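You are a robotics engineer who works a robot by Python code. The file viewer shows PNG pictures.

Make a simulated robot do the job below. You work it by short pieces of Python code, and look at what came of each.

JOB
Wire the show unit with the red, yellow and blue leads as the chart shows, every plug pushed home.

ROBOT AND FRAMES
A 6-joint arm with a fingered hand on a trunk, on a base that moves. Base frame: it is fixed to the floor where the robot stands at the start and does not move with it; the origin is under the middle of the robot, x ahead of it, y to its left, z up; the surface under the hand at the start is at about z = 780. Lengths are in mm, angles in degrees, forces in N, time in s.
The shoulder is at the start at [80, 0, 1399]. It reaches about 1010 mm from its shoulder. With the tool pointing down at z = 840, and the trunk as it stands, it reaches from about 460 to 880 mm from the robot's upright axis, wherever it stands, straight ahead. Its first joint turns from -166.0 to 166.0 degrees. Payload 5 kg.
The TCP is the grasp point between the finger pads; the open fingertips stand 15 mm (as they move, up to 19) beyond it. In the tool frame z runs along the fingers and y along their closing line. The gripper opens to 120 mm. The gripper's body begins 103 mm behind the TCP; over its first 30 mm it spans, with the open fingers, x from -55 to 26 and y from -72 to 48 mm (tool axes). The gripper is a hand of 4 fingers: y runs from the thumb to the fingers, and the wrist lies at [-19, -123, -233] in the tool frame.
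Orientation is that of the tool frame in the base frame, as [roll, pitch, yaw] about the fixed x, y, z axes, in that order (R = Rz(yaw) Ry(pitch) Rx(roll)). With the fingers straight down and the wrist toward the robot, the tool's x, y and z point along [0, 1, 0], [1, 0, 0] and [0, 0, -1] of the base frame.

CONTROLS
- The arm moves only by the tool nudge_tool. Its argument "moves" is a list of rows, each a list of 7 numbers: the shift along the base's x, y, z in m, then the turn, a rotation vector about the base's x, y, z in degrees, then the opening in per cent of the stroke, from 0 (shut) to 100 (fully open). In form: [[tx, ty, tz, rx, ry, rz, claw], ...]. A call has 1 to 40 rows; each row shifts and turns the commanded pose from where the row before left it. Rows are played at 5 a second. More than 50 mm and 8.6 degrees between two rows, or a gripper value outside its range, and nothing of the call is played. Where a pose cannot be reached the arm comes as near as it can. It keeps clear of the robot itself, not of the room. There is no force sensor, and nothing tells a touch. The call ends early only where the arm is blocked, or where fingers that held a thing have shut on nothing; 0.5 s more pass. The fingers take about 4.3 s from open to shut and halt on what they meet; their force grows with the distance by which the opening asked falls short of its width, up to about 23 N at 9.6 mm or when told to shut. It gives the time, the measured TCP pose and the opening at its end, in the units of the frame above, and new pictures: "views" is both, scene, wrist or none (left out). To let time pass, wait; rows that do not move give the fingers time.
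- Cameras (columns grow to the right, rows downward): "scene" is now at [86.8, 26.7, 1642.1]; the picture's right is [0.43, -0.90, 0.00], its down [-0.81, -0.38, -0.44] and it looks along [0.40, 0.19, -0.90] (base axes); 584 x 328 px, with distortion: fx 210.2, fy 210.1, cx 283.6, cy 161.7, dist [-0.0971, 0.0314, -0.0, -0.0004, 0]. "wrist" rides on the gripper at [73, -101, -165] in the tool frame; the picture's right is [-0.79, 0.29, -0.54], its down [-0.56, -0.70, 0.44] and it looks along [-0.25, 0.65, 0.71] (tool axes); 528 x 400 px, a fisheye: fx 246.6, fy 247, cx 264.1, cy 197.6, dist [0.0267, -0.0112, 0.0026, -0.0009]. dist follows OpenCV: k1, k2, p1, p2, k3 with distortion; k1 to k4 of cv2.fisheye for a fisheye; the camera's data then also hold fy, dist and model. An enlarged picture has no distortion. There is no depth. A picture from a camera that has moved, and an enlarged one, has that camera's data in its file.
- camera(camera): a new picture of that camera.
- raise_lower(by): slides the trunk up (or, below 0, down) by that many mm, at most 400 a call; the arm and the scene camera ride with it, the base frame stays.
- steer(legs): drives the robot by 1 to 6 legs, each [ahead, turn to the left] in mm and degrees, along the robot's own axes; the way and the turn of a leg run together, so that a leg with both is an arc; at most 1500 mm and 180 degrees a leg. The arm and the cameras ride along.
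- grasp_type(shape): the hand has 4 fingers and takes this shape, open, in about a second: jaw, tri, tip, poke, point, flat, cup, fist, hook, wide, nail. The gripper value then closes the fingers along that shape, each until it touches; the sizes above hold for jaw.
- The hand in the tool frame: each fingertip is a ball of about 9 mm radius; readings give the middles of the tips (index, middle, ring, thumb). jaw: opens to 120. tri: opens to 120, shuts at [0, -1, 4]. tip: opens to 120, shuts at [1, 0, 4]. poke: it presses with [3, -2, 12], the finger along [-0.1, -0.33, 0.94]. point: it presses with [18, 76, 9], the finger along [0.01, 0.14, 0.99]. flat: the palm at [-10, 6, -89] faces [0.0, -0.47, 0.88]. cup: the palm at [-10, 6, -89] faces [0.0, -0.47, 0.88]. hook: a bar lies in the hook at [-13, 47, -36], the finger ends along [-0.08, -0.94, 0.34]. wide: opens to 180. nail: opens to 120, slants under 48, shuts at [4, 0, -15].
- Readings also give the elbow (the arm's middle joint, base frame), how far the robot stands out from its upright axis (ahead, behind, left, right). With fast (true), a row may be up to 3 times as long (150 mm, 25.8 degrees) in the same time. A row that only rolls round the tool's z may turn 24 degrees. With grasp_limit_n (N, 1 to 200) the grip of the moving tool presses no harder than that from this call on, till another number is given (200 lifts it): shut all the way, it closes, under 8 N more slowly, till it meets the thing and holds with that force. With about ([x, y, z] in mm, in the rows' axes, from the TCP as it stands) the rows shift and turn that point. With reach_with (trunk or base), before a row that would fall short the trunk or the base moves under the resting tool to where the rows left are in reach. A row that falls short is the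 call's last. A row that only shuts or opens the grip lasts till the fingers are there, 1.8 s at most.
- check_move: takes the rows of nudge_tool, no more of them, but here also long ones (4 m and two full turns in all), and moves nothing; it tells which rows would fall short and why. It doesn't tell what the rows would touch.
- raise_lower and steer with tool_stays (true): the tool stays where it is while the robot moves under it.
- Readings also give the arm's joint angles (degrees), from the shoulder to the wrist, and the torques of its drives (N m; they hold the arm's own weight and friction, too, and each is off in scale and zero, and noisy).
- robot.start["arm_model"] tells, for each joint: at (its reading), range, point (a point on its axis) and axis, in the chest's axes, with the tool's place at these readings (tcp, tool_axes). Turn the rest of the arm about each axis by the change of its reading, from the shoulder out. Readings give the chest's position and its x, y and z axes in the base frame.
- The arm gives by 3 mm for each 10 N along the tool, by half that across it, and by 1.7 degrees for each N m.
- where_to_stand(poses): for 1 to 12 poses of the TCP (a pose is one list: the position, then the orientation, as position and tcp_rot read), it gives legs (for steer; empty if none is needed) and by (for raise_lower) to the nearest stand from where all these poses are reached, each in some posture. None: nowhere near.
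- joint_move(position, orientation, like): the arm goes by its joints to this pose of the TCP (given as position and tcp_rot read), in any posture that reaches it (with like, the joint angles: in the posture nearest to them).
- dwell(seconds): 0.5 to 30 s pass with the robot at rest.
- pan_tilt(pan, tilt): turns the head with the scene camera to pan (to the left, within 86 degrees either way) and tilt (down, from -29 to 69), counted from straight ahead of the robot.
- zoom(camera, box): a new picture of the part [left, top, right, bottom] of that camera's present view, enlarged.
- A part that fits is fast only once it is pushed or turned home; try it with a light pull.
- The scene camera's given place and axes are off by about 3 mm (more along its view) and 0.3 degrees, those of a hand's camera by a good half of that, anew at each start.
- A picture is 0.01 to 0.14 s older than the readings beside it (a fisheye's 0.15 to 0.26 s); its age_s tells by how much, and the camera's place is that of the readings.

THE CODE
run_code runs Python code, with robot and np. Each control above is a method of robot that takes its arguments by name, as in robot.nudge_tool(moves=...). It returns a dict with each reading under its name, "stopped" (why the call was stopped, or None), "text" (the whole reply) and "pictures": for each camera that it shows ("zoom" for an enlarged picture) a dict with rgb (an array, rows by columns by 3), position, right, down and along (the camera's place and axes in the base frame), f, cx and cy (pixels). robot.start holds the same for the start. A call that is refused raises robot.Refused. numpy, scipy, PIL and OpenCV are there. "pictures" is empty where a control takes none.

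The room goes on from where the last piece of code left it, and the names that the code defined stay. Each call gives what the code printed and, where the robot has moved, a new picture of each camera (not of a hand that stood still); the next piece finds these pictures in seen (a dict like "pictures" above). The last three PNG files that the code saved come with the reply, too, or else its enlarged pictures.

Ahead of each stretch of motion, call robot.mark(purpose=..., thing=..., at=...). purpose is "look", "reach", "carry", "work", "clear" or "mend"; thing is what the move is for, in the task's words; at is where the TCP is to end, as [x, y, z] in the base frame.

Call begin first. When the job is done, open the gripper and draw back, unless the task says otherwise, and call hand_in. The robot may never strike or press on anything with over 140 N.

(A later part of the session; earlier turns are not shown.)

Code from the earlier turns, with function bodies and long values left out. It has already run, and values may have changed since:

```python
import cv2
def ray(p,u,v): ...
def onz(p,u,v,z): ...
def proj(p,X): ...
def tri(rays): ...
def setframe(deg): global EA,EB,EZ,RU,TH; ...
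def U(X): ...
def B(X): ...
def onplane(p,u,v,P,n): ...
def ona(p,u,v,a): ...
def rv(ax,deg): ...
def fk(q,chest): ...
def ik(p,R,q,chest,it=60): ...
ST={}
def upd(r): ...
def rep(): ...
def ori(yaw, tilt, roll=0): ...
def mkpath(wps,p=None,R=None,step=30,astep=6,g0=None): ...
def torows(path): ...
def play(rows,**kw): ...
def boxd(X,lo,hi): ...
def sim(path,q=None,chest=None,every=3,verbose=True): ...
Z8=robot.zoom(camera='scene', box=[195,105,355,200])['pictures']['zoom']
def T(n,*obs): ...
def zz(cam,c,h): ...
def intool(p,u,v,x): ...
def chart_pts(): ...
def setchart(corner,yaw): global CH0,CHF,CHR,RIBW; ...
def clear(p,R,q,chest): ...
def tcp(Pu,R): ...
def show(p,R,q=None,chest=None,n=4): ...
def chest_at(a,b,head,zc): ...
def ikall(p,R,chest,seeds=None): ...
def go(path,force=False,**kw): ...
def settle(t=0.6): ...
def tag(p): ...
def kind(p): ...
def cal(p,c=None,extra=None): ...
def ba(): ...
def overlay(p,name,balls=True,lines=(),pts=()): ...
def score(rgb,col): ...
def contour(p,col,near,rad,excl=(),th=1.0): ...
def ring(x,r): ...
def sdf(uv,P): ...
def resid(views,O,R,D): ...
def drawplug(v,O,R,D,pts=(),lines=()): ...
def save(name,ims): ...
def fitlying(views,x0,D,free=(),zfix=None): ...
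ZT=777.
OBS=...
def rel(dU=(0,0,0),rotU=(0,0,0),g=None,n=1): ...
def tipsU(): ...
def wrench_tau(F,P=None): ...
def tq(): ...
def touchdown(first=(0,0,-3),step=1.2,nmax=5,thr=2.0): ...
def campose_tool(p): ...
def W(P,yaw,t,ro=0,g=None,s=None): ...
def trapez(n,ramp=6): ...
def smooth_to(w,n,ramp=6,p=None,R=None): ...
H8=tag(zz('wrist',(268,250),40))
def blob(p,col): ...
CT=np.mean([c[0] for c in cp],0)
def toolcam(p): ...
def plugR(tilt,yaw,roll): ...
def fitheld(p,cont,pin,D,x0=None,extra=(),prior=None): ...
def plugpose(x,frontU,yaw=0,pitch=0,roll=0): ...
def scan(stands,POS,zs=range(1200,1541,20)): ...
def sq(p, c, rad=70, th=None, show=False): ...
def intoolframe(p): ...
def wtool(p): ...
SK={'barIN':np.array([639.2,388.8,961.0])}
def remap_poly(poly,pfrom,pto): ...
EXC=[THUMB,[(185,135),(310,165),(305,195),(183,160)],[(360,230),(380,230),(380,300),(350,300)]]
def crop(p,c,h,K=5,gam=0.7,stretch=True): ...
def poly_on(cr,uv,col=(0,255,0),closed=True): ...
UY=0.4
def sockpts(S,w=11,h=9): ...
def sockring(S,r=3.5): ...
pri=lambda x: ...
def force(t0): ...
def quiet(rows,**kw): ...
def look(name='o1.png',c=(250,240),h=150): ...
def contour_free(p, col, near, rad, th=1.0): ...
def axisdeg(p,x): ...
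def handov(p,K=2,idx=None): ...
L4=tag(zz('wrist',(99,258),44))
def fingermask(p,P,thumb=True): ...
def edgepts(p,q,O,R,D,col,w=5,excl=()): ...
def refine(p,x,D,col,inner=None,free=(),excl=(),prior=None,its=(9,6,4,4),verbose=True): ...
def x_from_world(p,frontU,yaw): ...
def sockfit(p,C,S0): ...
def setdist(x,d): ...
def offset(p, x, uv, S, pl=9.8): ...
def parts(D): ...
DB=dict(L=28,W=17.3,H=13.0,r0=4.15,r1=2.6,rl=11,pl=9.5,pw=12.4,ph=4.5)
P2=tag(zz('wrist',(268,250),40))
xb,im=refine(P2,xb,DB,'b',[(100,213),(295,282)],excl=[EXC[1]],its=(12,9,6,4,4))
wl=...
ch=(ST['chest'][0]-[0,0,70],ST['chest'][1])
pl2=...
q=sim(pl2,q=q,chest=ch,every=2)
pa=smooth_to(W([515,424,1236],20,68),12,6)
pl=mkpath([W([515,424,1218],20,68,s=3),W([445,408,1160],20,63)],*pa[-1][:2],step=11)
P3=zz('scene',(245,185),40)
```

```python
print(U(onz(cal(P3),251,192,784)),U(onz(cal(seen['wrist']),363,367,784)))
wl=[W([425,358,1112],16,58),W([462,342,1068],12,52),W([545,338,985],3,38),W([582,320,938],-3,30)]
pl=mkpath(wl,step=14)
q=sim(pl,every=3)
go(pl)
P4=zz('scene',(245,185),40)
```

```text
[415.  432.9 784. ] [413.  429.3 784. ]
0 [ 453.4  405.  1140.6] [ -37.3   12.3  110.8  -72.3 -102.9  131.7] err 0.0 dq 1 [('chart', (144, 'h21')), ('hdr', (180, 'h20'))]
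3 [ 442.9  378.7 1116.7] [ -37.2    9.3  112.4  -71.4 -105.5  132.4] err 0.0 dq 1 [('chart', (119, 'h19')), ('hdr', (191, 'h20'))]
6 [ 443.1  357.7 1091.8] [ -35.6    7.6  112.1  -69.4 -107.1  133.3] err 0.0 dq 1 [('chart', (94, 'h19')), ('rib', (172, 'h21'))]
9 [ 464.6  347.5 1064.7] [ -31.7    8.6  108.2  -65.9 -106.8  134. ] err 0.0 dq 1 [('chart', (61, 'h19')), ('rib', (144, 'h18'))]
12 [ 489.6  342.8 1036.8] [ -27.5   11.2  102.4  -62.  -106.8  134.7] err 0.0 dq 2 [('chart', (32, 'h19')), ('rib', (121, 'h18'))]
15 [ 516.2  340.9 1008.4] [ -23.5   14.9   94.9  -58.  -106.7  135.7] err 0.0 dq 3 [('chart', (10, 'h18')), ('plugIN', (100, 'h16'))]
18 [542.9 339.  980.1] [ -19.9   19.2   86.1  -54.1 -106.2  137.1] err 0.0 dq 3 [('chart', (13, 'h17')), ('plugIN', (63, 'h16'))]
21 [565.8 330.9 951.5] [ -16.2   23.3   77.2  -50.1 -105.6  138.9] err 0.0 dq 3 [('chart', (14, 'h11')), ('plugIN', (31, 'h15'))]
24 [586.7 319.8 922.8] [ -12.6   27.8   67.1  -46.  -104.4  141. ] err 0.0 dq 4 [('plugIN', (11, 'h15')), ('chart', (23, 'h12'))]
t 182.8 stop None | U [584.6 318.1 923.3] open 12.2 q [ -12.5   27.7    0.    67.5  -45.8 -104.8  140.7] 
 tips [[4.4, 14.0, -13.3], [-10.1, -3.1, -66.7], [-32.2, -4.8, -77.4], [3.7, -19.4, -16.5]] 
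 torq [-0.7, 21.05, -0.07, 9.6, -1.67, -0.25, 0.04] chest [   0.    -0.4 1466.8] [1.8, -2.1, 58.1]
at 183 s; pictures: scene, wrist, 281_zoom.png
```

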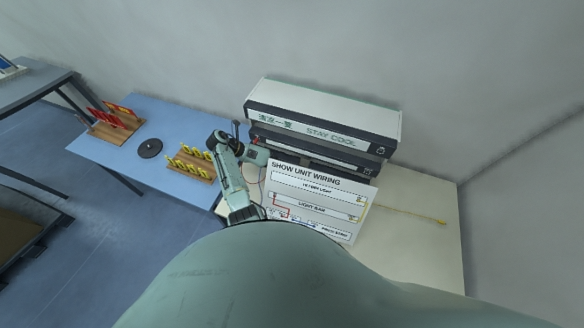

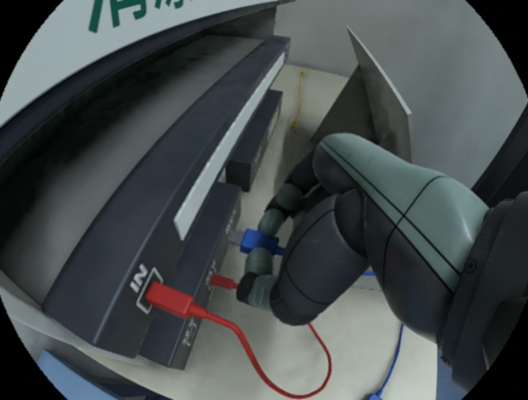

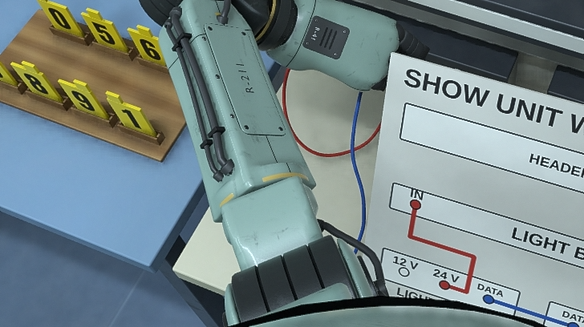

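```python
upd(robot.raise_lower(by=-70));rep()
pl2=mkpath([W([596,248,850],-5,26),W([599,236,820],-5,25.5),W([599,236,791],-5,25.5,s=8)],step=14)
q=sim(pl2,every=3);show(*pl2[-1][:2],q=q,n=5)
ST['t0']=tq()
go(pl2);print(force(ST['t0']))
Q1=tag(zz('wrist',(268,250),40))
```

```text
t 185.2 stop None | U [587.7 318.7 852.8] open 12.2 q [ -12.5   27.7    0.    67.5  -45.8 -104.8  140.6] 
 tips [[4.4, 14.0, -13.3], [-10.1, -3.1, -66.7], [-32.2, -4.8, -77.4], [3.7, -19.4, -16.5]] 
 torq [-0.43, 21.67, 0.14, 9.04, -1.54, -0.07, 0.1] chest [  -0.3   -1.1 1396.3] [1.8, -2.1, 58.1]
0 [589.7 306.9 849.8] [ -11.3   27.3   67.8  -45.6 -104.5  139.9] err 0.0 dq 1 [('plug24', (37, 'h16')), ('low', (47, 'h16'))]
3 [595.6 271.4 840.6] [  -7.7   25.1   70.4  -44.7 -103.9  136.7] err 0.0 dq 1 [('plug24', (30, 'h16')), ('low', (38, 'h15'))]
6 [600.6 243.7 824.5] [  -4.8   23.8   70.4  -43.8 -102.1  135.4] err 0.0 dq 1 [('plug24', (20, 'h15')), ('rib', (26, 'h12'))]
9 [602.5 235.7 797.3] [ -3.9  23.7  66.  -43.2 -98.4 137.6] err 0.0 dq 1 [('plug24', (12, 'h15')), ('rib', (17, 'h12'))]
12 [602.5 235.7 775.5] [ -3.9  24.3  61.4 -42.8 -95.5 140.4] err 0.0 dq 2 [('table', (4, 'h20')), ('foot', (10, 'h22'))]
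[ -3.9  24.3  61.4 -42.8 -95.5 140.4] err 0.0 [('table', (4, 'h20')), ('foot', (10, 'h22')), ('plug24', (13, 'h15')), ('chart', (15, 'fore')), ('rib', (15, 'h12'))]
t 188.3 stop None | U [601.6 236.7 777.4] open 12.2 q [ -4.   23.8   0.   62.3 -42.9 -95.7 140.4] 
 tips [[4.4, 14.0, -13.3], [-10.1, -3.1, -66.7], [-32.2, -4.8, -77.4], [3.7, -19.4, -16.5]] 
 torq [0.08, 19.57, 0.07, 8.88, -1.54, -0.16, 0.01] chest [   0.    -0.9 1396.4] [1.8, -2.1, 58.1]
[-0.2  0.9  1. ]
at 188 s; pictures: scene, wrist, 286_zoom.png
```

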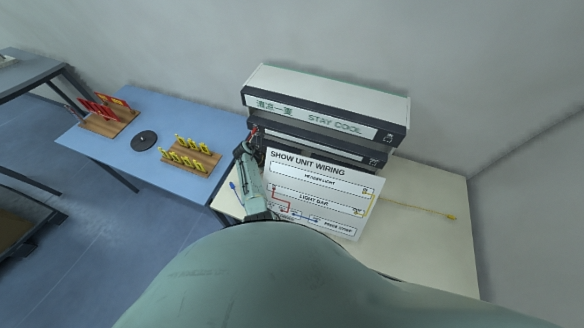

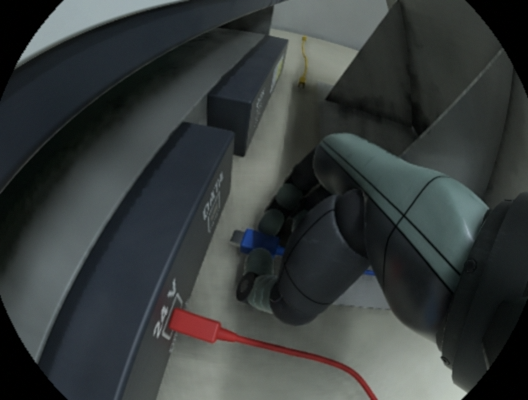

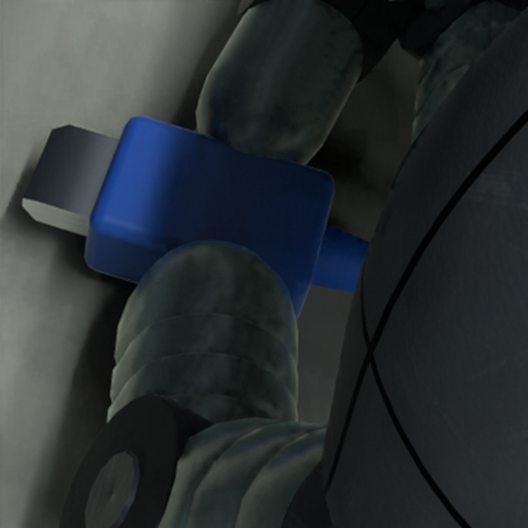

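```python
play(rel((0,0,-1.5)))
robot.mark(purpose='clear',thing='blue lead',at=list(W([596,248,850],-5,26)[0]))
play(rel(g=25))
Q2=tag(zz('wrist',(268,250),40))
pl=mkpath([W([598,236,822],-5,25.5,s=10),W([595,250,855],-5,27)],step=14)
go(pl)
Q3=tag(zz('wrist',(260,270),50));save('o1.png',[Q2['rgb'],Q3['rgb']])
pl=mkpath([W([580,312,872],-2,32),W([535,324,905],0,46),W([494,331,922],0,60)],step=16)
q=sim(pl,every=1)
sim(mkpath([W([490,145,922],0,60)],*pl[-1][:2]),q=q,every=3)
```

```text
t 188.7 stop None | U [602.7 235.4 775.6] open 12.2 q [ -3.9  23.9   0.   62.  -42.9 -95.4 140.5] 
 tips [[4.4, 14.0, -13.3], [-10.1, -3.1, -66.7], [-32.2, -4.8, -77.4], [3.7, -19.4, -16.5]] 
 torq [-0.61, 20.02, 0.05, 9.36, -1.57, -0.29, 0.06] chest [  -0.    -1.  1396.4] [1.8, -2.1, 58.1]
t 190.2 stop None | U [602.8 235.6 775.7] open 32.0 q [ -3.9  23.9   0.   62.  -42.9 -95.4 140.5] 
 tips [[4.1, 24.8, -15.2], [-11.2, -4.4, -55.6], [-32.3, -8.2, -65.9], [3.3, -25.8, -17.1]] 
 torq [-0.43, 20.13, 0.0, 9.19, -1.6, -0.3, 0.06] chest [  -0.    -1.  1396.4] [1.8, -2.1, 58.1]
t 192.2 stop None | U [596.8 250.3 837.7] open 30.8 q [  -5.7   23.4    0.    72.9  -44.6 -103.6  134.9] 
 tips [[4.0, 24.4, -15.1], [-11.2, -4.4, -55.6], [-32.3, -8.2, -65.9], [3.0, -24.6, -16.2]] 
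 torq [-0.18, 20.17, 0.16, 8.96, -1.64, 0.01, 0.11] chest [  -0.2   -1.  1396.3] [1.8, -2.1, 58.1]
0 [594.5 262.6 841.6] [  -7.2   23.8   72.5  -45.2 -103.7  136. ] err 0.0 dq 2 [('plug24', (33, 'h15')), ('chart', (36, 'h7'))]
1 [592.2 274.9 845.4] [  -8.7   24.1   72.3  -45.7 -103.8  137. ] err 0.0 dq 1 [('plug24', (33, 'h16')), ('chart', (38, 'h9'))]
2 [589.9 287.2 849.3] [ -10.    24.5   71.9  -46.3 -103.8  138.1] err 0.0 dq 1 [('plug24', (36, 'h16')), ('chart', (37, 'h9'))]
3 [587.6 299.5 853.1] [ -11.4   24.9   71.5  -47.  -103.8  139.1] err 0.0 dq 1 [('chart', (39, 'h9')), ('plug24', (40, 'h16'))]
4 [585.2 311.8 857. ] [ -12.7   25.4   70.9  -47.6 -103.8  140.2] err 0.0 dq 1 [('chart', (44, 'h9')), ('plug24', (46, 'h16'))]
5 [574.9 314.9 865.7] [ -14.6   23.1   74.5  -50.  -103.9  141.7] err 0.0 dq 4 [('chart', (34, 'h12')), ('plugIN', (56, 'h14'))]
6 [564.5 317.9 874.4] [ -16.6   21.1   77.5  -52.4 -103.9  143.4] err 0.0 dq 3 [('chart', (24, 'h12')), ('plugIN', (63, 'h15'))]
7 [554.1 321.  883. ] [ -18.5   19.2   80.1  -54.9 -103.9  145.2] err 0.0 dq 3 [('chart', (17, 'h12')), ('plugIN', (64, 'h15'))]
8 [543.7 324.  891.7] [ -20.5   17.5   82.2  -57.5 -103.8  147.2] err 0.0 dq 3 [('chart', (14, 'h11')), ('plugIN', (69, 'h15'))]
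9 [531.  326.3 898.2] [ -23.    15.7   83.4  -60.7 -103.6  151. ] err 0.0 dq 4 [('chart', (8, 'h10')), ('plugIN', (79, 'h15'))]
10 [518.4 328.7 904.7] [ -25.4   14.1   84.1  -64.1 -103.6  155.1] err 0.0 dq 4 [('chart', (11, 'h10')), ('rib', (86, 'h18'))]
11 [505.7 331.  911.2] [ -27.8   12.8   84.2  -67.4 -103.8  159.2] err 0.0 dq 4 [('chart', (10, 'h17')), ('rib', (90, 'h18'))]
0 [505.1 304.4 911.2] [ -26.2    9.4   88.7  -67.6 -102.8  157.5] err 0.0 dq 5 [('chart', (-13, 'h17')), ('rib', (63, 'h18'))]
3 [503.4 224.7 911.2] [-20.3  -0.1 100.2 -67.4 -98.2 153.3] err 0.0 dq 4 [('chart', (-13, 'h14')), ('rib', (-7, 'h18'))]
6 [501.7 145.  911.2] [-11.9  -8.8 109.1 -66.2 -90.7 149.9] err 0.0 dq 3 [('chart', (-13, 'h14')), ('rib', (-6, 'h14'))]
at 192 s; pictures: scene, wrist, o1.png
```

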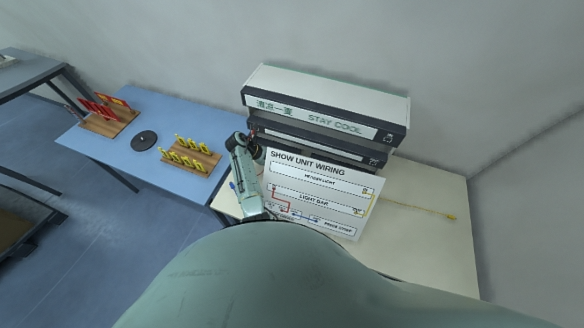

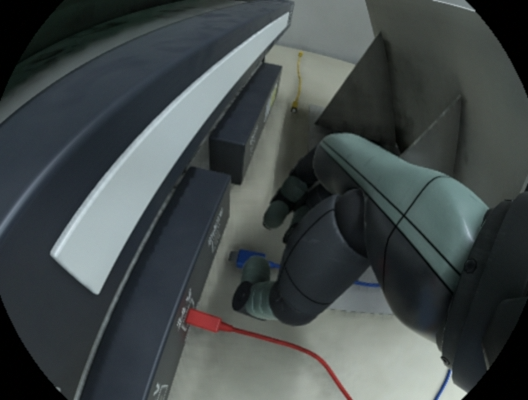

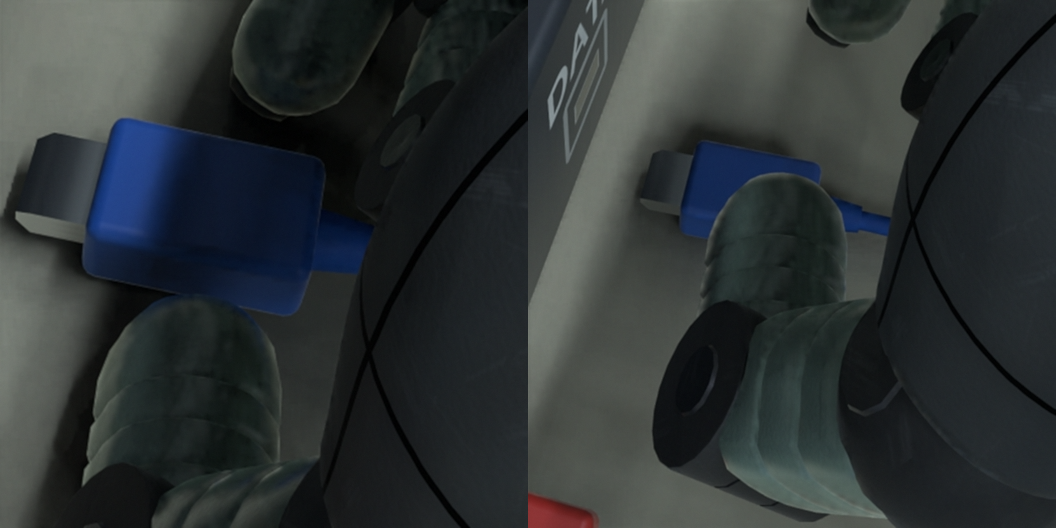

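```python
robot.mark(purpose='reach',thing='chart',at=list(pl[-1][0]))
go(pl)
ST['t0']=tq()
R0s=zz('scene',(320,190),60);R0w=tag(robot.camera(camera='wrist')['pictures']['wrist'])
robot.mark(purpose='work',thing='chart',at=list(W([490,145,922],0,60)[0]))
quiet(rel((0,-7,0),n=2))
for i in range(5):
    quiet(rel((0,-3,0)))
    if np.linalg.norm(force(ST['t0']))>8: break
R1s=zz('scene',(320,190),60)
save('o1.png',[R0s['rgb'],R1s['rgb']]);save('o2.png',[R0w['rgb']])
```

```text
t 195.2 stop None | U [505.9 329.8 912.4] open 30.8 q [ -27.7   12.4    0.    84.9  -67.5 -103.6  158.9] 
 tips [[4.0, 24.4, -15.1], [-11.2, -4.4, -55.6], [-32.3, -8.2, -65.9], [3.0, -24.6, -16.2]] 
 torq [-0.15, 16.22, 0.07, 8.81, -1.93, 0.1, -0.04] chest [   0.1   -0.9 1396.4] [1.8, -2.1, 58.1]
t 195.9 U [505.9 323.6 912.3] open 30.5 F on hand [ 1.2  0.3 -1.4] tips [[4.0, 24.4, -15.1], [3.0, -24.6, -16.2]]
t 196.7 U [506.6 322.1 911.5] open 30.0 F on hand [ 1.4  0.6 -1.2] tips [[4.2, 25.2, -13.4], [3.0, -24.6, -16.2]]
t 197.2 U [506.9 317.2 911.4] open 30.8 F on hand [ 0.4  0.3 -0.9] tips [[3.0, 24.3, -14.6], [3.0, -24.6, -16.2]]
t 197.7 U [506.6 315.7 911.7] open 29.1 F on hand [ 0.4  0.3 -1. ] tips [[2.9, 24.3, -14.0], [3.0, -24.6, -16.2]]
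t 198.2 U [505.8 313.3 911.4] open 29.3 F on hand [ 0.4  0.2 -0.9] tips [[4.5, 24.3, -13.3], [3.0, -24.6, -16.2]]
t 199.0 U [506.8 310.5 914.2] open 30.3 F on hand [ 0.3  0.4 -0.9] tips [[4.2, 24.2, -15.1], [3.0, -24.6, -16.2]]
at 199 s; pictures: scene, wrist, o1.png, o2.png
```

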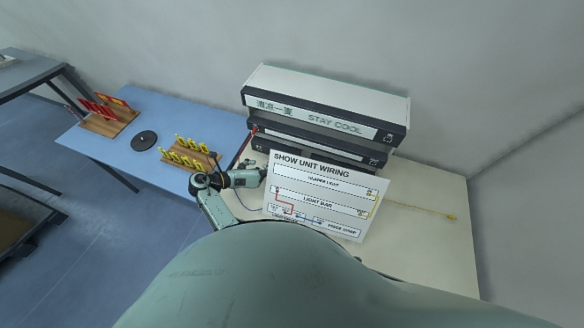

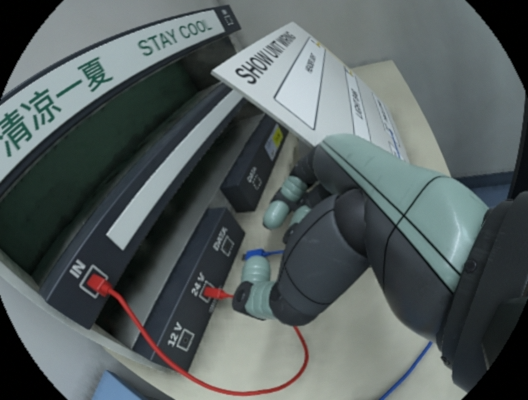

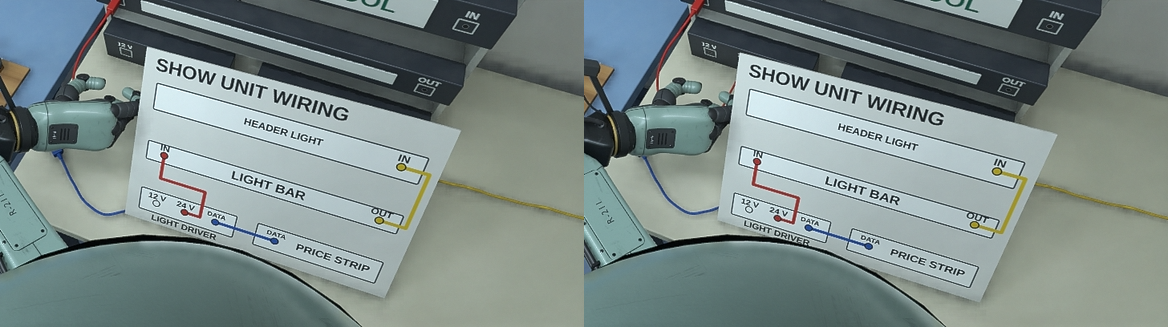

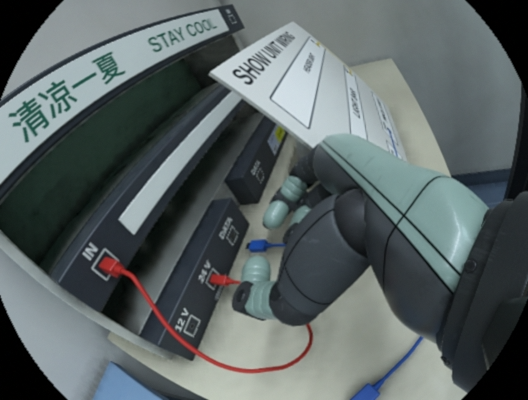

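```python
ZC=1046.5
def chart_from(p,tl,tr):
    a,b=U(onz(cal(p),*tl,ZC)),U(onz(cal(p),*tr,ZC));d=a-b
    print('TL',a[:2],'TR',b[:2],'mid',((a+b)/2)[:2],'yaw %.1f len %.0f'%(np.degrees(np.arctan2(-d[0],d[1])),np.linalg.norm(d)));return a,b
HOME=chart_from(Z8,(50,85),(464,71))
chart_from(R0s,(146,48),(461,128));chart_from(R1s,(155,53),(473,133))
quiet(rel((-1,-75,0),n=8))
R2s=zz('scene',(330,195),60)
```

```text
TL [506.4 268.3] TR [ 527.8 -150.8] mid [517.1  58.7] yaw 2.9 len 420
TL [503.9 269.6] TR [ 532.1 -151.3] mid [518.   59.2] yaw 3.8 len 422
TL [500.3 254.7] TR [ 530.1 -166. ] mid [515.2  44.3] yaw 4.0 len 422
t 201.0 U [504.7 232.9 911.7] open 30.0 F on hand [ 1.  -0.2 -1.3] tips [[4.6, 24.1, -14.1], [3.0, -24.6, -16.2]]
at 201 s; pictures: scene, wrist, 308_zoom.png
```

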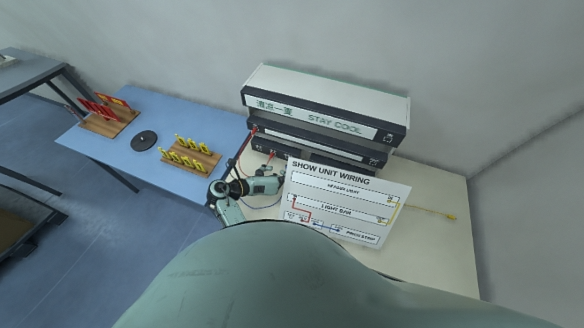

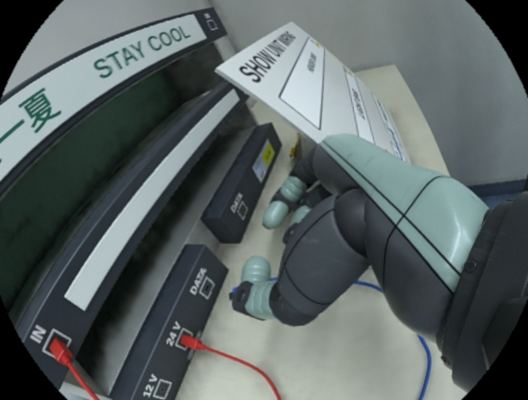

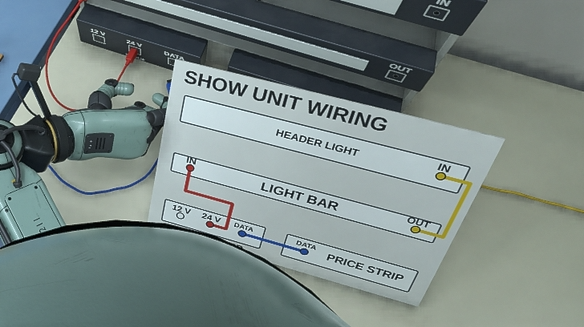

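```python
a,b=chart_from(R2s,(175,61),(504,138))
yw=np.degrees(np.arctan2(-(a-b)[0],(a-b)[1]))
da=float(np.clip((yw-2.5)*4+4,0,22));print('da',da)
quiet(rel((da,-92,0),n=9))
R3s=zz('scene',(350,200),66)
```

```text
TL [490.1 180.6] TR [ 529.4 -237.7] mid [509.8 -28.6] yaw 5.4 len 420
da 15.471366920718484
t 203.3 U [520.1 141.8 911. ] open 30.0 F on hand [ 1.8 -1.1 -1.8] tips [[4.6, 24.1, -14.1], [3.0, -24.6, -16.2]]
at 203 s; pictures: scene, wrist, 311_zoom.png
```

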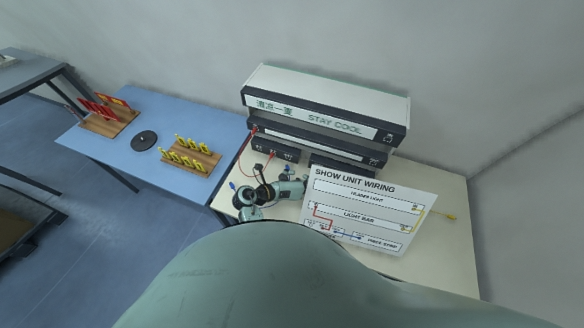

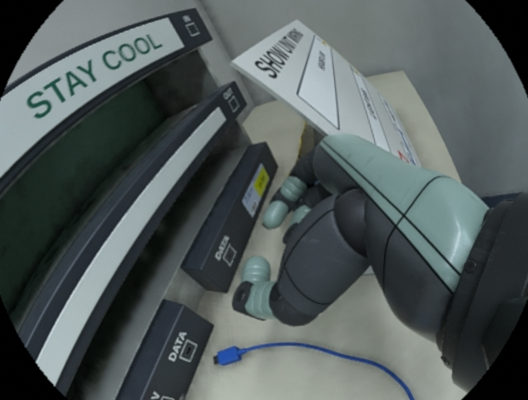

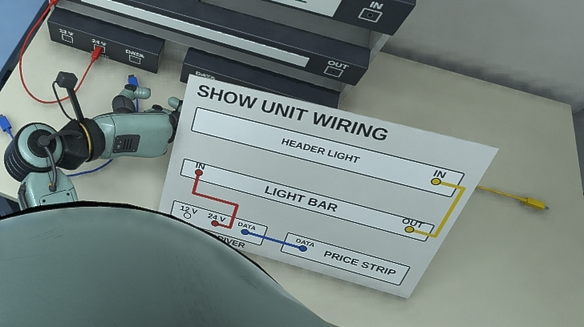

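```python
a,b=chart_from(R3s,(190,74),(499,149))
def chart_model(a,b):
    d=(a-b)/np.linalg.norm(a-b);yw=np.degrees(np.arctan2(-d[0],d[1]));n=np.array([d[1],-d[0],0])
    c=b-n*153.5;c[2]=ZT;setchart(B(c),yw+24.8)
chart_model(a,b)
S1=tag(zz('wrist',(212,352),44));S2=tag(zz('wrist',(231,255),40))
for n,p,c in[('Dd',S1,(188,351)),('Dp',S2,(231,255))]:
    uv=proj(cal(p),B(SK[n]))[0];m,C=sq(p,uv,110);print(n,sockfit(p,C,SK[n]),U(onz(cal(p),*m,812.3)))
u,v=blob(S1,'b');print(U(onz(cal(S1),u,v,786)))
vs=(S1,contour(S1,'b',(u,v),110))
c0=U(onz(cal(S1),u,v,783.5))
O,R,d=fitlying([vs],[c0[0]+12,c0[1]+7,783.5,28],DB,zfix=783.5)
save('o1.png',[drawplug(vs,O,R,DB),S2['rgb']])
```

```text
TL [492.9  95.9] TR [ 528.7 -324. ] mid [ 510.8 -114.1] yaw 4.9 len 421
Dd (array([640.1, 233.6, 812.2]), np.float64(0.19766025196065584)) [640.  233.6 812.3]
Dp (array([639.9,  83.7, 813. ]), np.float64(0.22522192590702161)) [640.6  83.2 812.3]
[597.4 220.1 786. ]
front [611.4 227.8 783.5] yaw 33.3 {} med res 0.44
at 203 s; pictures: o1.png
```

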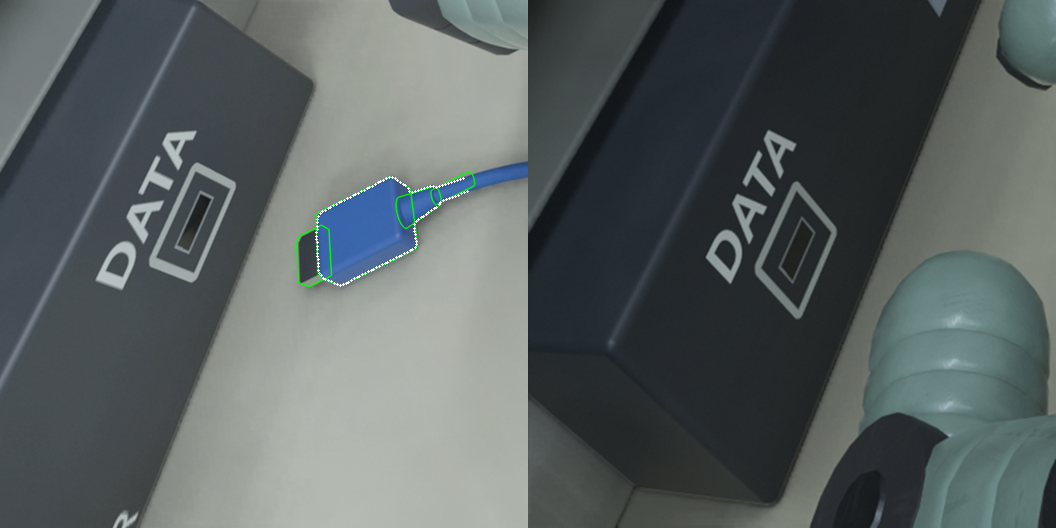

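```python
SK['Dd']=np.array([640.3,233.9,812.3]);SK['Dp']=np.array([640.8,84.0,812.4])
Pb=U(O-17.5*R[:,0]);Pb[2]=790.5;yb=35
robot.mark(purpose='reach',thing='blue lead',at=list(W(Pb,yb,28)[0]))
pl=mkpath([W([515,165,918],3,57,g=24),W([555,195,875],20,40),W(Pb+[-2,-1,22],yb,28)],step=20)
q=sim(pl,every=2);show(*W(Pb,yb,28)[:2],q=q)
go(pl);settle()
T1=tag(zz('wrist',(262,255),44))
x0=x_from_world(T1,U(O),33.3)
x,im=refine(T1,x0,DB,'b',None,its=(16,12,9,6,4),prior=lambda x:np.array([x[5]-x0[5],x[3]-x0[3]]*20)*0.5)
def on_table(p,x,zc):
    P,R=p['tcp'];o=P+R@CT;c=P+R@(x[:3]-14*plugR(*x[3:])[:,0]);c=o+(c-o)*(zc-o[2])/(c[2]-o[2]);ax=U(R@plugR(*x[3:])[:,0])
    f=U(c)+14*ax;yw=np.degrees(np.arctan2(ax[1],ax[0]));print('front',f,'yaw %.1f'%yw);return f,ax,yw
f,ax,yw=on_table(T1,x,783.5);save('o1.png',[im])
```

```text
0 [523.1 153.7 908.8] [ -9.8  -6.4 107.3 -64.4 -88.3 146.8] err 0.0 dq 2 [('chart', (8, 'h10')), ('rib', (84, 'h18'))]
2 [535.  173.6 895.2] [ -8.4  -4.9 106.8 -59.5 -85.5 138.9] err 0.0 dq 6 [('chart', (29, 'h12')), ('rib', (103, 'h18'))]
4 [552.9 189.5 872.3] [ -4.4  -3.  105.7 -51.3 -80.9 125.6] err 0.0 dq 7 [('chart', (47, 'h12')), ('low', (86, 'h20'))]
6 [570.9 203.  845. ] [ -0.8  -0.4 101.9 -44.5 -76.6 113.8] err 0.0 dq 5 [('low', (57, 'h20')), ('chart', (69, 'h9'))]
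8 [589.1 214.  813.1] [  2.1   2.6  95.7 -39.5 -72.  104.1] err 0.0 dq 5 [('low', (29, 'h18')), ('table', (41, 'h20'))]
9 [598.2 219.6 797.2] [  3.4   4.4  92.1 -37.1 -69.8  99.1] err 0.0 dq 5 [('low', (14, 'h18')), ('table', (25, 'h20'))]
[  3.4   4.8  87.9 -38.  -66.8 101.5] err 0.0 [('table', (3, 'h20')), ('low', (12, 'h18')), ('plug24', (45, 'h15')), ('foot', (67, 'h12'))]
t 205.8 stop None | U [598.6 218.8 798.6] open 29.0 q [  3.6   4.    0.   92.7 -37.2 -69.5  99.1] 
 tips [[4.6, 24.1, -14.1], [-11.8, -4.1, -56.4], [-32.3, -8.2, -65.9], [2.6, -24.4, -17.0]] 
 torq [-0.21, 13.67, 0.06, 10.77, -1.22, 0.99, 0.0] chest [  -0.    -0.1 1396.9] [1.8, -2.1, 58.1]
t 206.4 stop None | U [597.2 220.3 799.5] open 29.0 q [  3.5   4.    0.   92.7 -37.3 -69.5  99.2] 
 tips [[4.6, 24.1, -14.1], [-11.8, -4.1, -56.4], [-32.3, -8.2, -65.9], [2.6, -24.4, -17.0]] 
 torq [-0.62, 13.41, -0.06, 10.61, -1.33, 0.85, 0.09] chest [  -0.5   -0.4 1396.9] [1.8, -2.1, 58.1]
front [ 5.6 -1.8 18.2] ang [28.9 -1.3  0.3] dist 218.3 {} med 0.17 n 200 world yaw,pitch [31.8 -0.4]
front [608.3 228.5 783.4] yaw 33.7
at 206 s; pictures: scene, wrist, o1.png
```

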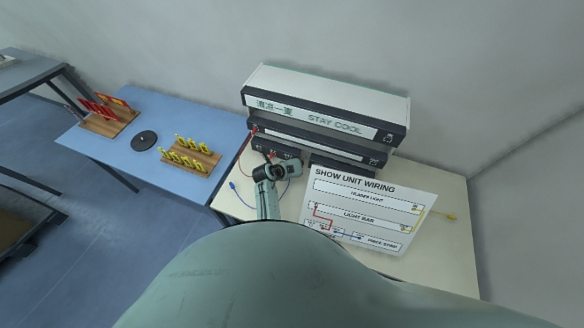

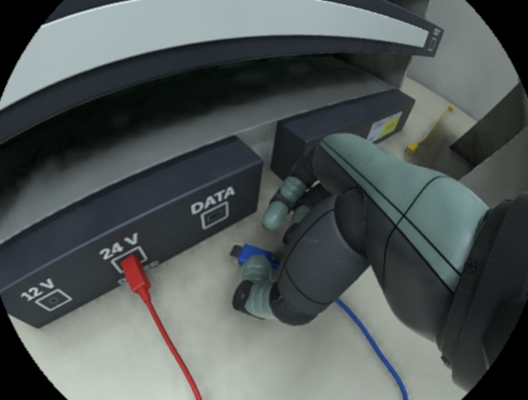

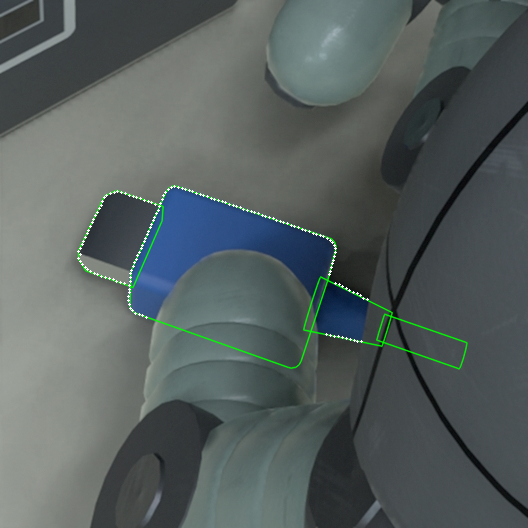

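```python
Pb=f-18.3*ax+np.array([ax[1],-ax[0],0])*1.0;Pb[2]=790.5
go(mkpath([W(Pb+[0,0,2.5],yb,28,s=6)]));print(tipsU())
F=touchdown((0,0,-1.8),nmax=4)
T2=tag(zz('wrist',(268,250),40))
x,im=refine(T2,[16,-1,-3,28,-1,0],DB,'b',None,its=(16,12,9,6,4),prior=lambda x:np.array([x[5],x[3]-28]*20)*0.5)
save('o1.png',[im])
```

```text
t 207.5 stop None | U [597.7 218.4 777.1] open 29.0 q [  3.6   4.4   0.   88.8 -37.8 -67.5 100.8] 
 tips [[4.6, 24.1, -14.1], [-11.8, -4.1, -56.4], [-32.3, -8.2, -65.9], [2.6, -24.4, -17.0]] 
 torq [-0.19, 13.85, -0.08, 10.38, -1.22, 0.69, 0.03] chest [  -0.4   -0.4 1396.9] [1.8, -2.1, 58.1]
[array([609.5, 197.3, 791.8]), array([579.2, 235.3, 793.3])]
t 207.9 stop None | U [599.8 218.4 775.8] open 29.0 q [  3.7   4.6   0.   88.3 -37.8 -67.2 101. ] 
 tips [[4.2, 24.0, -15.0], [-11.8, -4.1, -56.4], [-32.3, -8.2, -65.9], [2.6, -24.4, -17.0]] 
 torq [-0.22, 13.6, -0.01, 10.09, -1.12, 0.67, 0.0] chest [   0.4   -1.2 1396.1] [1.8, -2.1, 58.1]
  F~0.6 [-0.03, -0.25, -0.29, 0.1, -0.02, -0.03] [array([611. , 196.9, 791. ]), array([581.3, 235.2, 792.1])]
t 208.5 stop None | U [599.8 218.4 775.6] open 29.0 q [  3.7   4.6   0.   88.2 -37.8 -67.1 101. ] 
 tips [[4.2, 24.0, -15.0], [-11.8, -4.1, -56.4], [-32.3, -8.2, -65.9], [2.6, -24.4, -17.0]] 
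 torq [-0.16, 12.23, 0.1, 8.38, -0.87, 0.36, -0.01] chest [   0.1   -1.2 1396.1] [1.8, -2.1, 58.1]
  F~3.1 [0.03, -1.62, -2.0, 0.35, -0.33, -0.04] [array([611. , 196.9, 790.8]), array([581.3, 235.2, 791.9])]
front [16.8 -1.7 -2.7] ang [28.3 -1.3 -0.1] dist 197.7 {} med 0.10 n 231 world yaw,pitch [31.8 -0.7]
at 209 s; pictures: scene, wrist, o1.png
```

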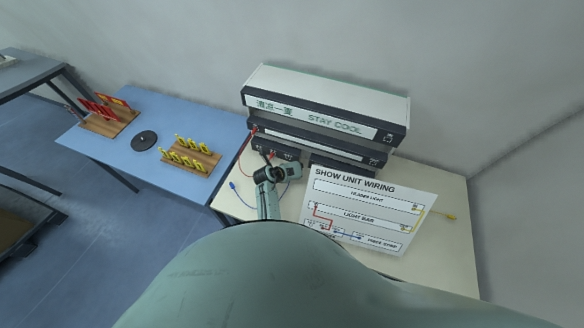

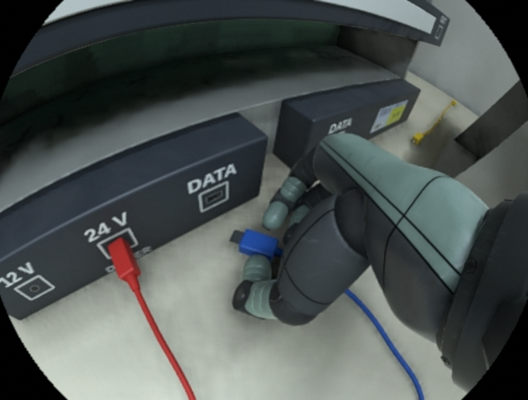

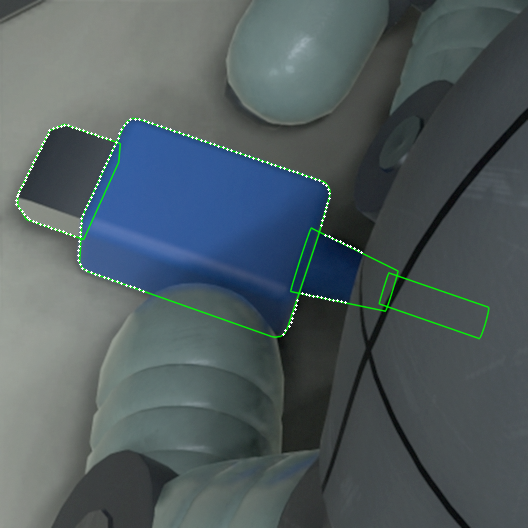

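```python
print('centre by fit',U(ST['p']+ST['R']@(x[:3]-14*plugR(*x[3:])[:,0])))
play(rel((0.5,0.3,-0.5),g=0)+rel(g=0,n=4),grasp_limit_n=5)
xb=np.array([16.5,-1.3,-3,28.3,-0.5,0])
robot.mark(purpose='carry',thing='blue lead',at=list(plugpose(xb,SK['Dp'],yaw=UY)[0]))
play(rel((0,0,8))+rel((-3,-3,9)))
if ST['r']['opening']>9:
    pl=mkpath([W([572,150,818],15,28),(*plugpose(xb,SK['Dp']-[48,0,0],yaw=UY),None)],step=16)
    sim(pl,every=2);go(pl,grasp_limit_n=11);settle()
    T3=tag(zz('wrist',(268,250),40));T4=tag(zz('wrist',(200,230),44))
    xb,im=refine(T3,xb,DB,'b',None,excl=[EXC[1]],its=(12,9,6,4,4))
    save('o1.png',[im,T3['rgb'],T4['rgb']])
```

```text
centre by fit [598.4 219.9 785.9]
t 210.6 stop None | U [599.  217.7 775.5] open 13.6 q [  3.6   4.6   0.   88.1 -37.9 -67.1 101.1] 
 tips [[4.9, 14.7, -14.5], [-11.1, -3.3, -66.6], [-33.6, -7.3, -74.0], [3.2, -19.0, -17.3]] 
 torq [-0.8, 12.33, 0.07, 8.76, -1.02, 0.49, 0.02] chest [   0.3   -1.2 1396.1] [1.8, -2.1, 58.1]
t 211.5 stop None | U [595.5 216.2 788.8] open 13.3 q [  3.7   3.9   0.   91.6 -37.1 -69.3  99.1] 
 tips [[5.1, 13.7, -14.1], [-11.2, -4.0, -63.8], [-33.1, -5.9, -74.2], [3.2, -19.0, -17.3]] 
 torq [-0.28, 14.22, -0.08, 10.55, -1.37, 0.92, 0.01] chest [   0.6   -1.1 1396. ] [1.8, -2.1, 58.1]
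0 [591.6 203.1 791.6] [  3.6   3.7  92.2 -38.6 -72.  102.4] err 0.0 dq 3 [('table', (19, 'h20')), ('low', (24, 'h18'))]
2 [583.8 177.1 797.1] [  3.9   3.4  93.5 -41.  -77.5 108. ] err 0.0 dq 3 [('table', (25, 'h20')), ('low', (38, 'h18'))]
4 [576.  151.1 802.7] [  4.5   3.4  94.3 -42.8 -82.8 113.1] err 0.0 dq 3 [('table', (31, 'h20')), ('foot', (37, 'h22'))]
6 [577.5 123.6 802.4] [  6.8   3.8  93.7 -43.5 -84.9 115.7] err 0.0 dq 1 [('table', (30, 'h20')), ('foot', (34, 'h22'))]
8 [579.   96.2 802.1] [  9.2   4.5  92.8 -44.2 -86.9 118.3] err 0.0 dq 1 [('table', (30, 'h20')), ('foot', (34, 'h22'))]
9 [579.7  82.5 801.9] [ 10.5   4.9  92.3 -44.4 -87.8 119.5] err 0.0 dq 1 [('rib', (27, 'h12')), ('table', (30, 'h20'))]
t 213.9 stop None | U [579.4  82.6 802.2] open 13.2 q [ 10.6   4.8   0.   92.4 -44.6 -87.5 119.4] 
 tips [[4.4, 14.8, -15.6], [-11.1, -2.4, -66.5], [-33.7, -6.2, -76.2], [3.2, -19.0, -17.3]] 
 torq [-0.93, 13.89, 0.0, 9.68, -1.72, 0.31, 0.08] chest [   0.9   -1.2 1396.1] [1.8, -2.1, 58.1]
t 214.5 stop None | U [579.3  83.1 802.3] open 13.2 q [ 10.5   4.8   0.   92.3 -44.7 -87.6 119.4] 
 tips [[4.4, 14.8, -15.6], [-11.1, -2.4, -66.5], [-33.7, -6.2, -76.2], [3.2, -19.0, -17.3]] 
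 torq [-0.55, 13.61, 0.0, 9.96, -1.65, 0.39, 0.08] chest [   0.7   -1.  1396.1] [1.8, -2.1, 58.1]
front [17.1 -0.2 -3.3] ang [27.4 -2.3  0.1] dist 198.0 {} med 0.26 n 171 world yaw,pitch [-1.3  1. ]
at 215 s; pictures: scene, wrist, o1.png
```

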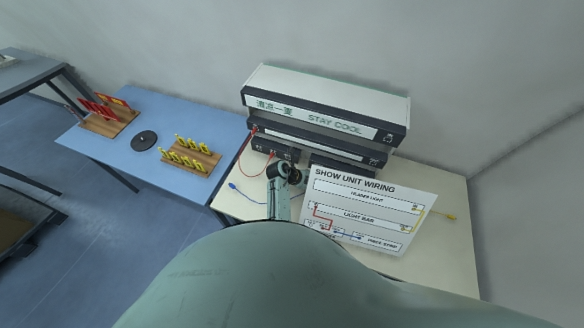

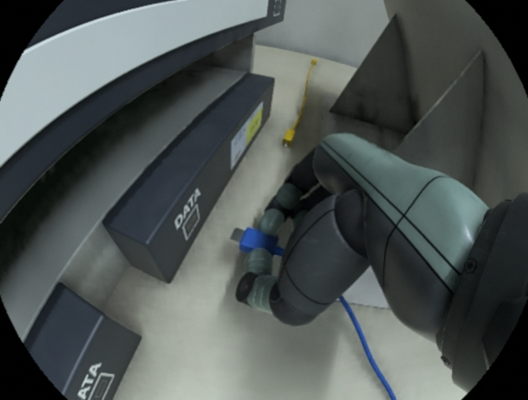

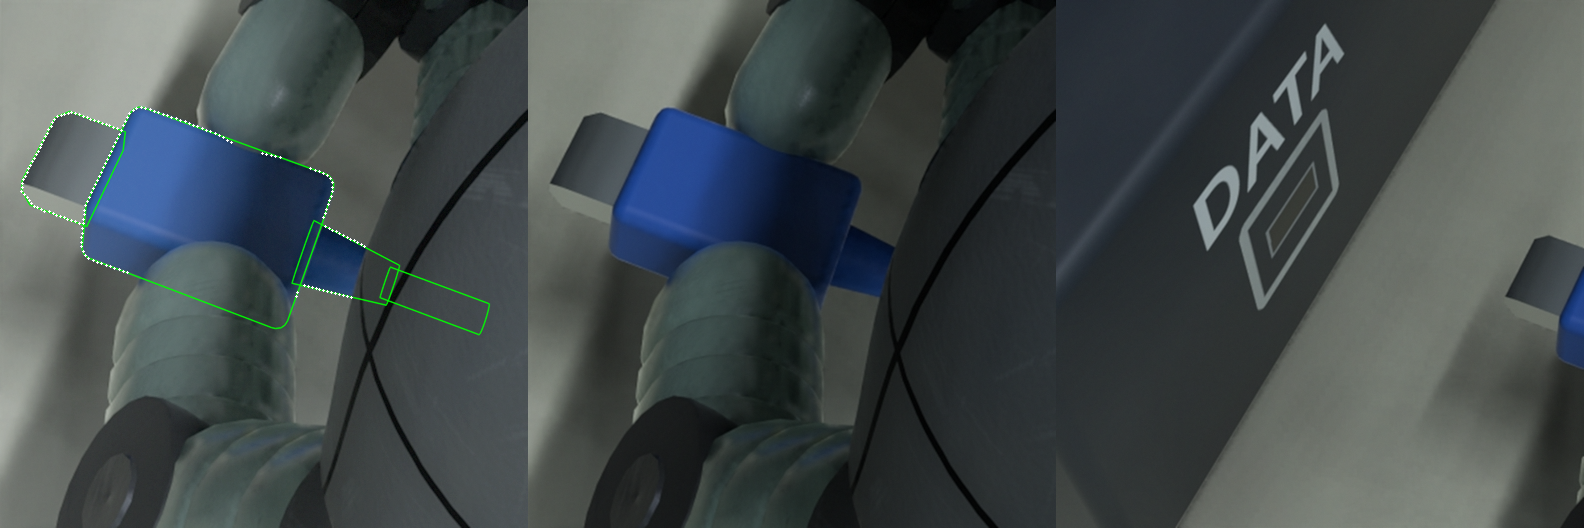

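```python
m,C=sq(T4,(236,210),115);Sf,e=sockfit(T4,C,SK['Dp']);print(Sf,e,[ona(cal(T4),*uv,Sf[0]) for uv in[(129,526),(438,1)]],[ona(cal(L4),*uv,640.5) for uv in[(240,477),(526,112)]])
x2=setdist(xb,197.5)
pre=plugpose(x2,SK['Dp']-[17.5,0,0],yaw=UY,pitch=0.7)
show(*plugpose(x2,SK['Dp']+[5,0,0],yaw=UY))
go(mkpath([(*pre,None)],step=8));settle()
T5=tag(zz('wrist',(250,245),44))
x,im=refine(T5,xb,DB,'b',None,excl=[remap_poly(EXC[1],H8,T5)],its=(9,6,4,4))
uv=proj(cal(T5),B(SK['Dp']))[0]
cr=crop(T5,uv+[20,0],120,4)
try:
    m,C=sq(T5,uv,125);print(m,sockfit(T5,C,SK['Dp']));poly_on(cr,C)
    dv=offset(T5,setdist(x,197.5),m,SK['Dp'],9.5)
except Exception as e: print(e)
save('o1.png',[im,cr[0]])
```

```text
[641.5  85.2 811.9] 0.3334702761999324 [array([641.5, 124.9, 781.2]), array([641.5,   8.9, 785.8])] [array([640.5, 432.1, 781.9]), array([640.5, 332.9, 783.6])]
[ 13.4  11.6  83.8 -43.4 -84.  116.7] err 0.0 [('low', (1, 'h20')), ('bar', (10, 'h0')), ('table', (29, 'h20')), ('chart', (40, 'fore'))]
t 215.7 stop None | U [610.5  83.  801. ] open 13.2 q [ 12.6   8.3   0.   88.1 -43.6 -84.7 117.4] 
 tips [[4.4, 14.8, -15.6], [-11.1, -2.4, -66.5], [-33.7, -6.2, -76.2], [3.2, -19.0, -17.3]] 
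 torq [-0.2, 14.89, 0.11, 10.04, -1.63, 0.51, 0.11] chest [   1.1   -1.  1396. ] [1.8, -2.1, 58.1]
t 216.3 stop None | U [610.3  83.2 801.2] open 13.2 q [ 12.5   8.2   0.   88.1 -43.6 -84.7 117.5] 
 tips [[4.4, 14.8, -15.6], [-11.1, -2.4, -66.5], [-33.7, -6.2, -76.2], [3.2, -19.0, -17.3]] 
 torq [-0.53, 14.54, -0.15, 10.12, -1.65, 0.43, 0.08] chest [   0.7   -1.1 1396.1] [1.8, -2.1, 58.1]
front [17.2 -0.3 -3.5] ang [26.8 -2.1  1.1] dist 197.9 {} med 0.25 n 163 world yaw,pitch [0.4 1.5]
[120.5 180.4] (array([641.2,  84.8, 814.4]), np.float64(0.6076202423577115))
tip by tcp [633.2  84.3 813. ] by cam [635.   82.5 812.7] -> go [ 7.   0.8 -0.9]
at 216 s; pictures: scene, wrist, o1.png
```

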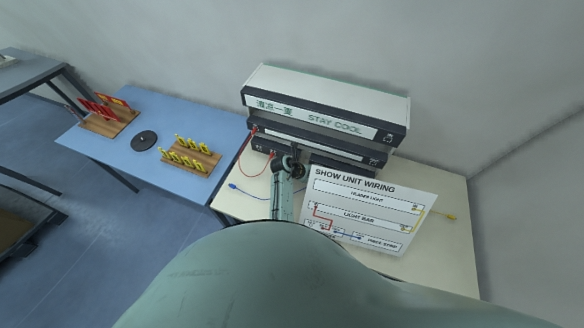

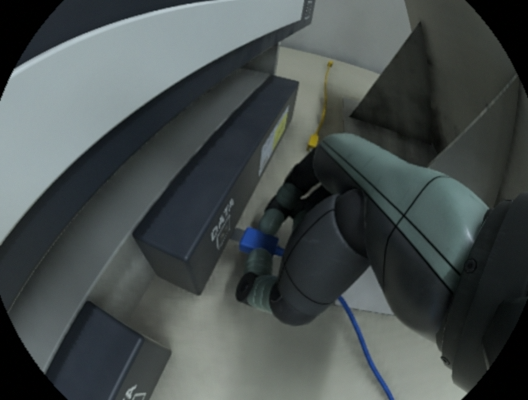

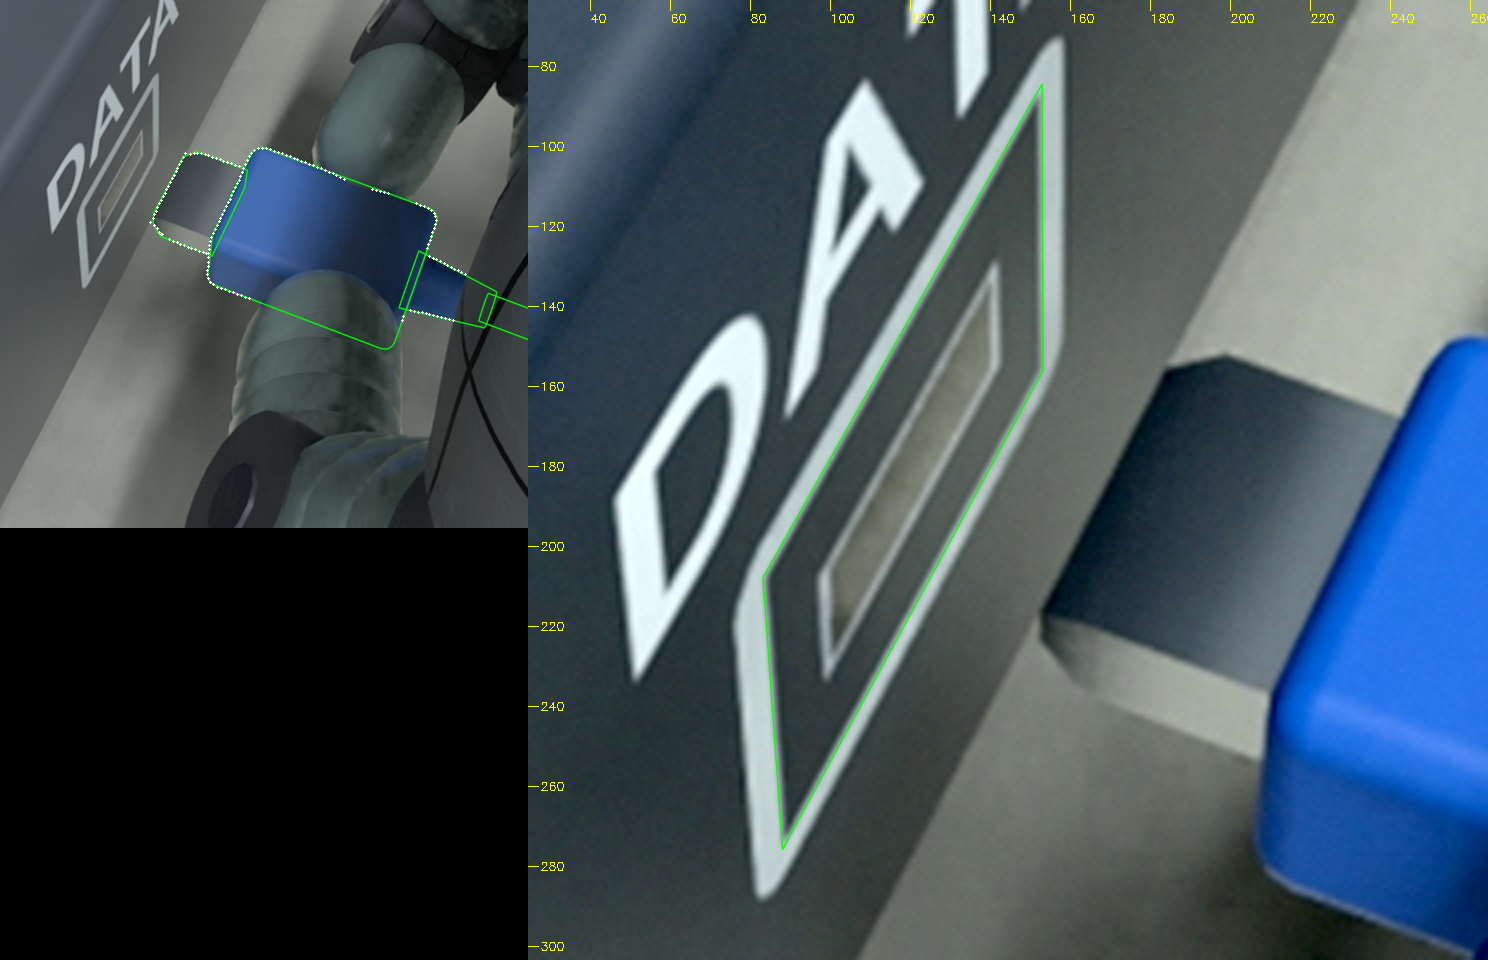

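```python
robot.mark(purpose='work',thing='blue lead',at=list(plugpose(x2,SK['Dp'],yaw=UY)[0]))
ST['t0']=tq()
quiet(rel((4.5,1.2,-0.3),n=2)+rel((5.5,0,0),n=3)+rel())
T6=look(c=(240,225))
```

```text
t 217.9 U [619.2  84.5 802.6] open 12.9 F on hand [-4.4  0.6  0.4] tips [[4.4, 14.8, -15.6], [2.4, -17.9, -17.2]]
at 218 s; pictures: scene, wrist, o1.png
```

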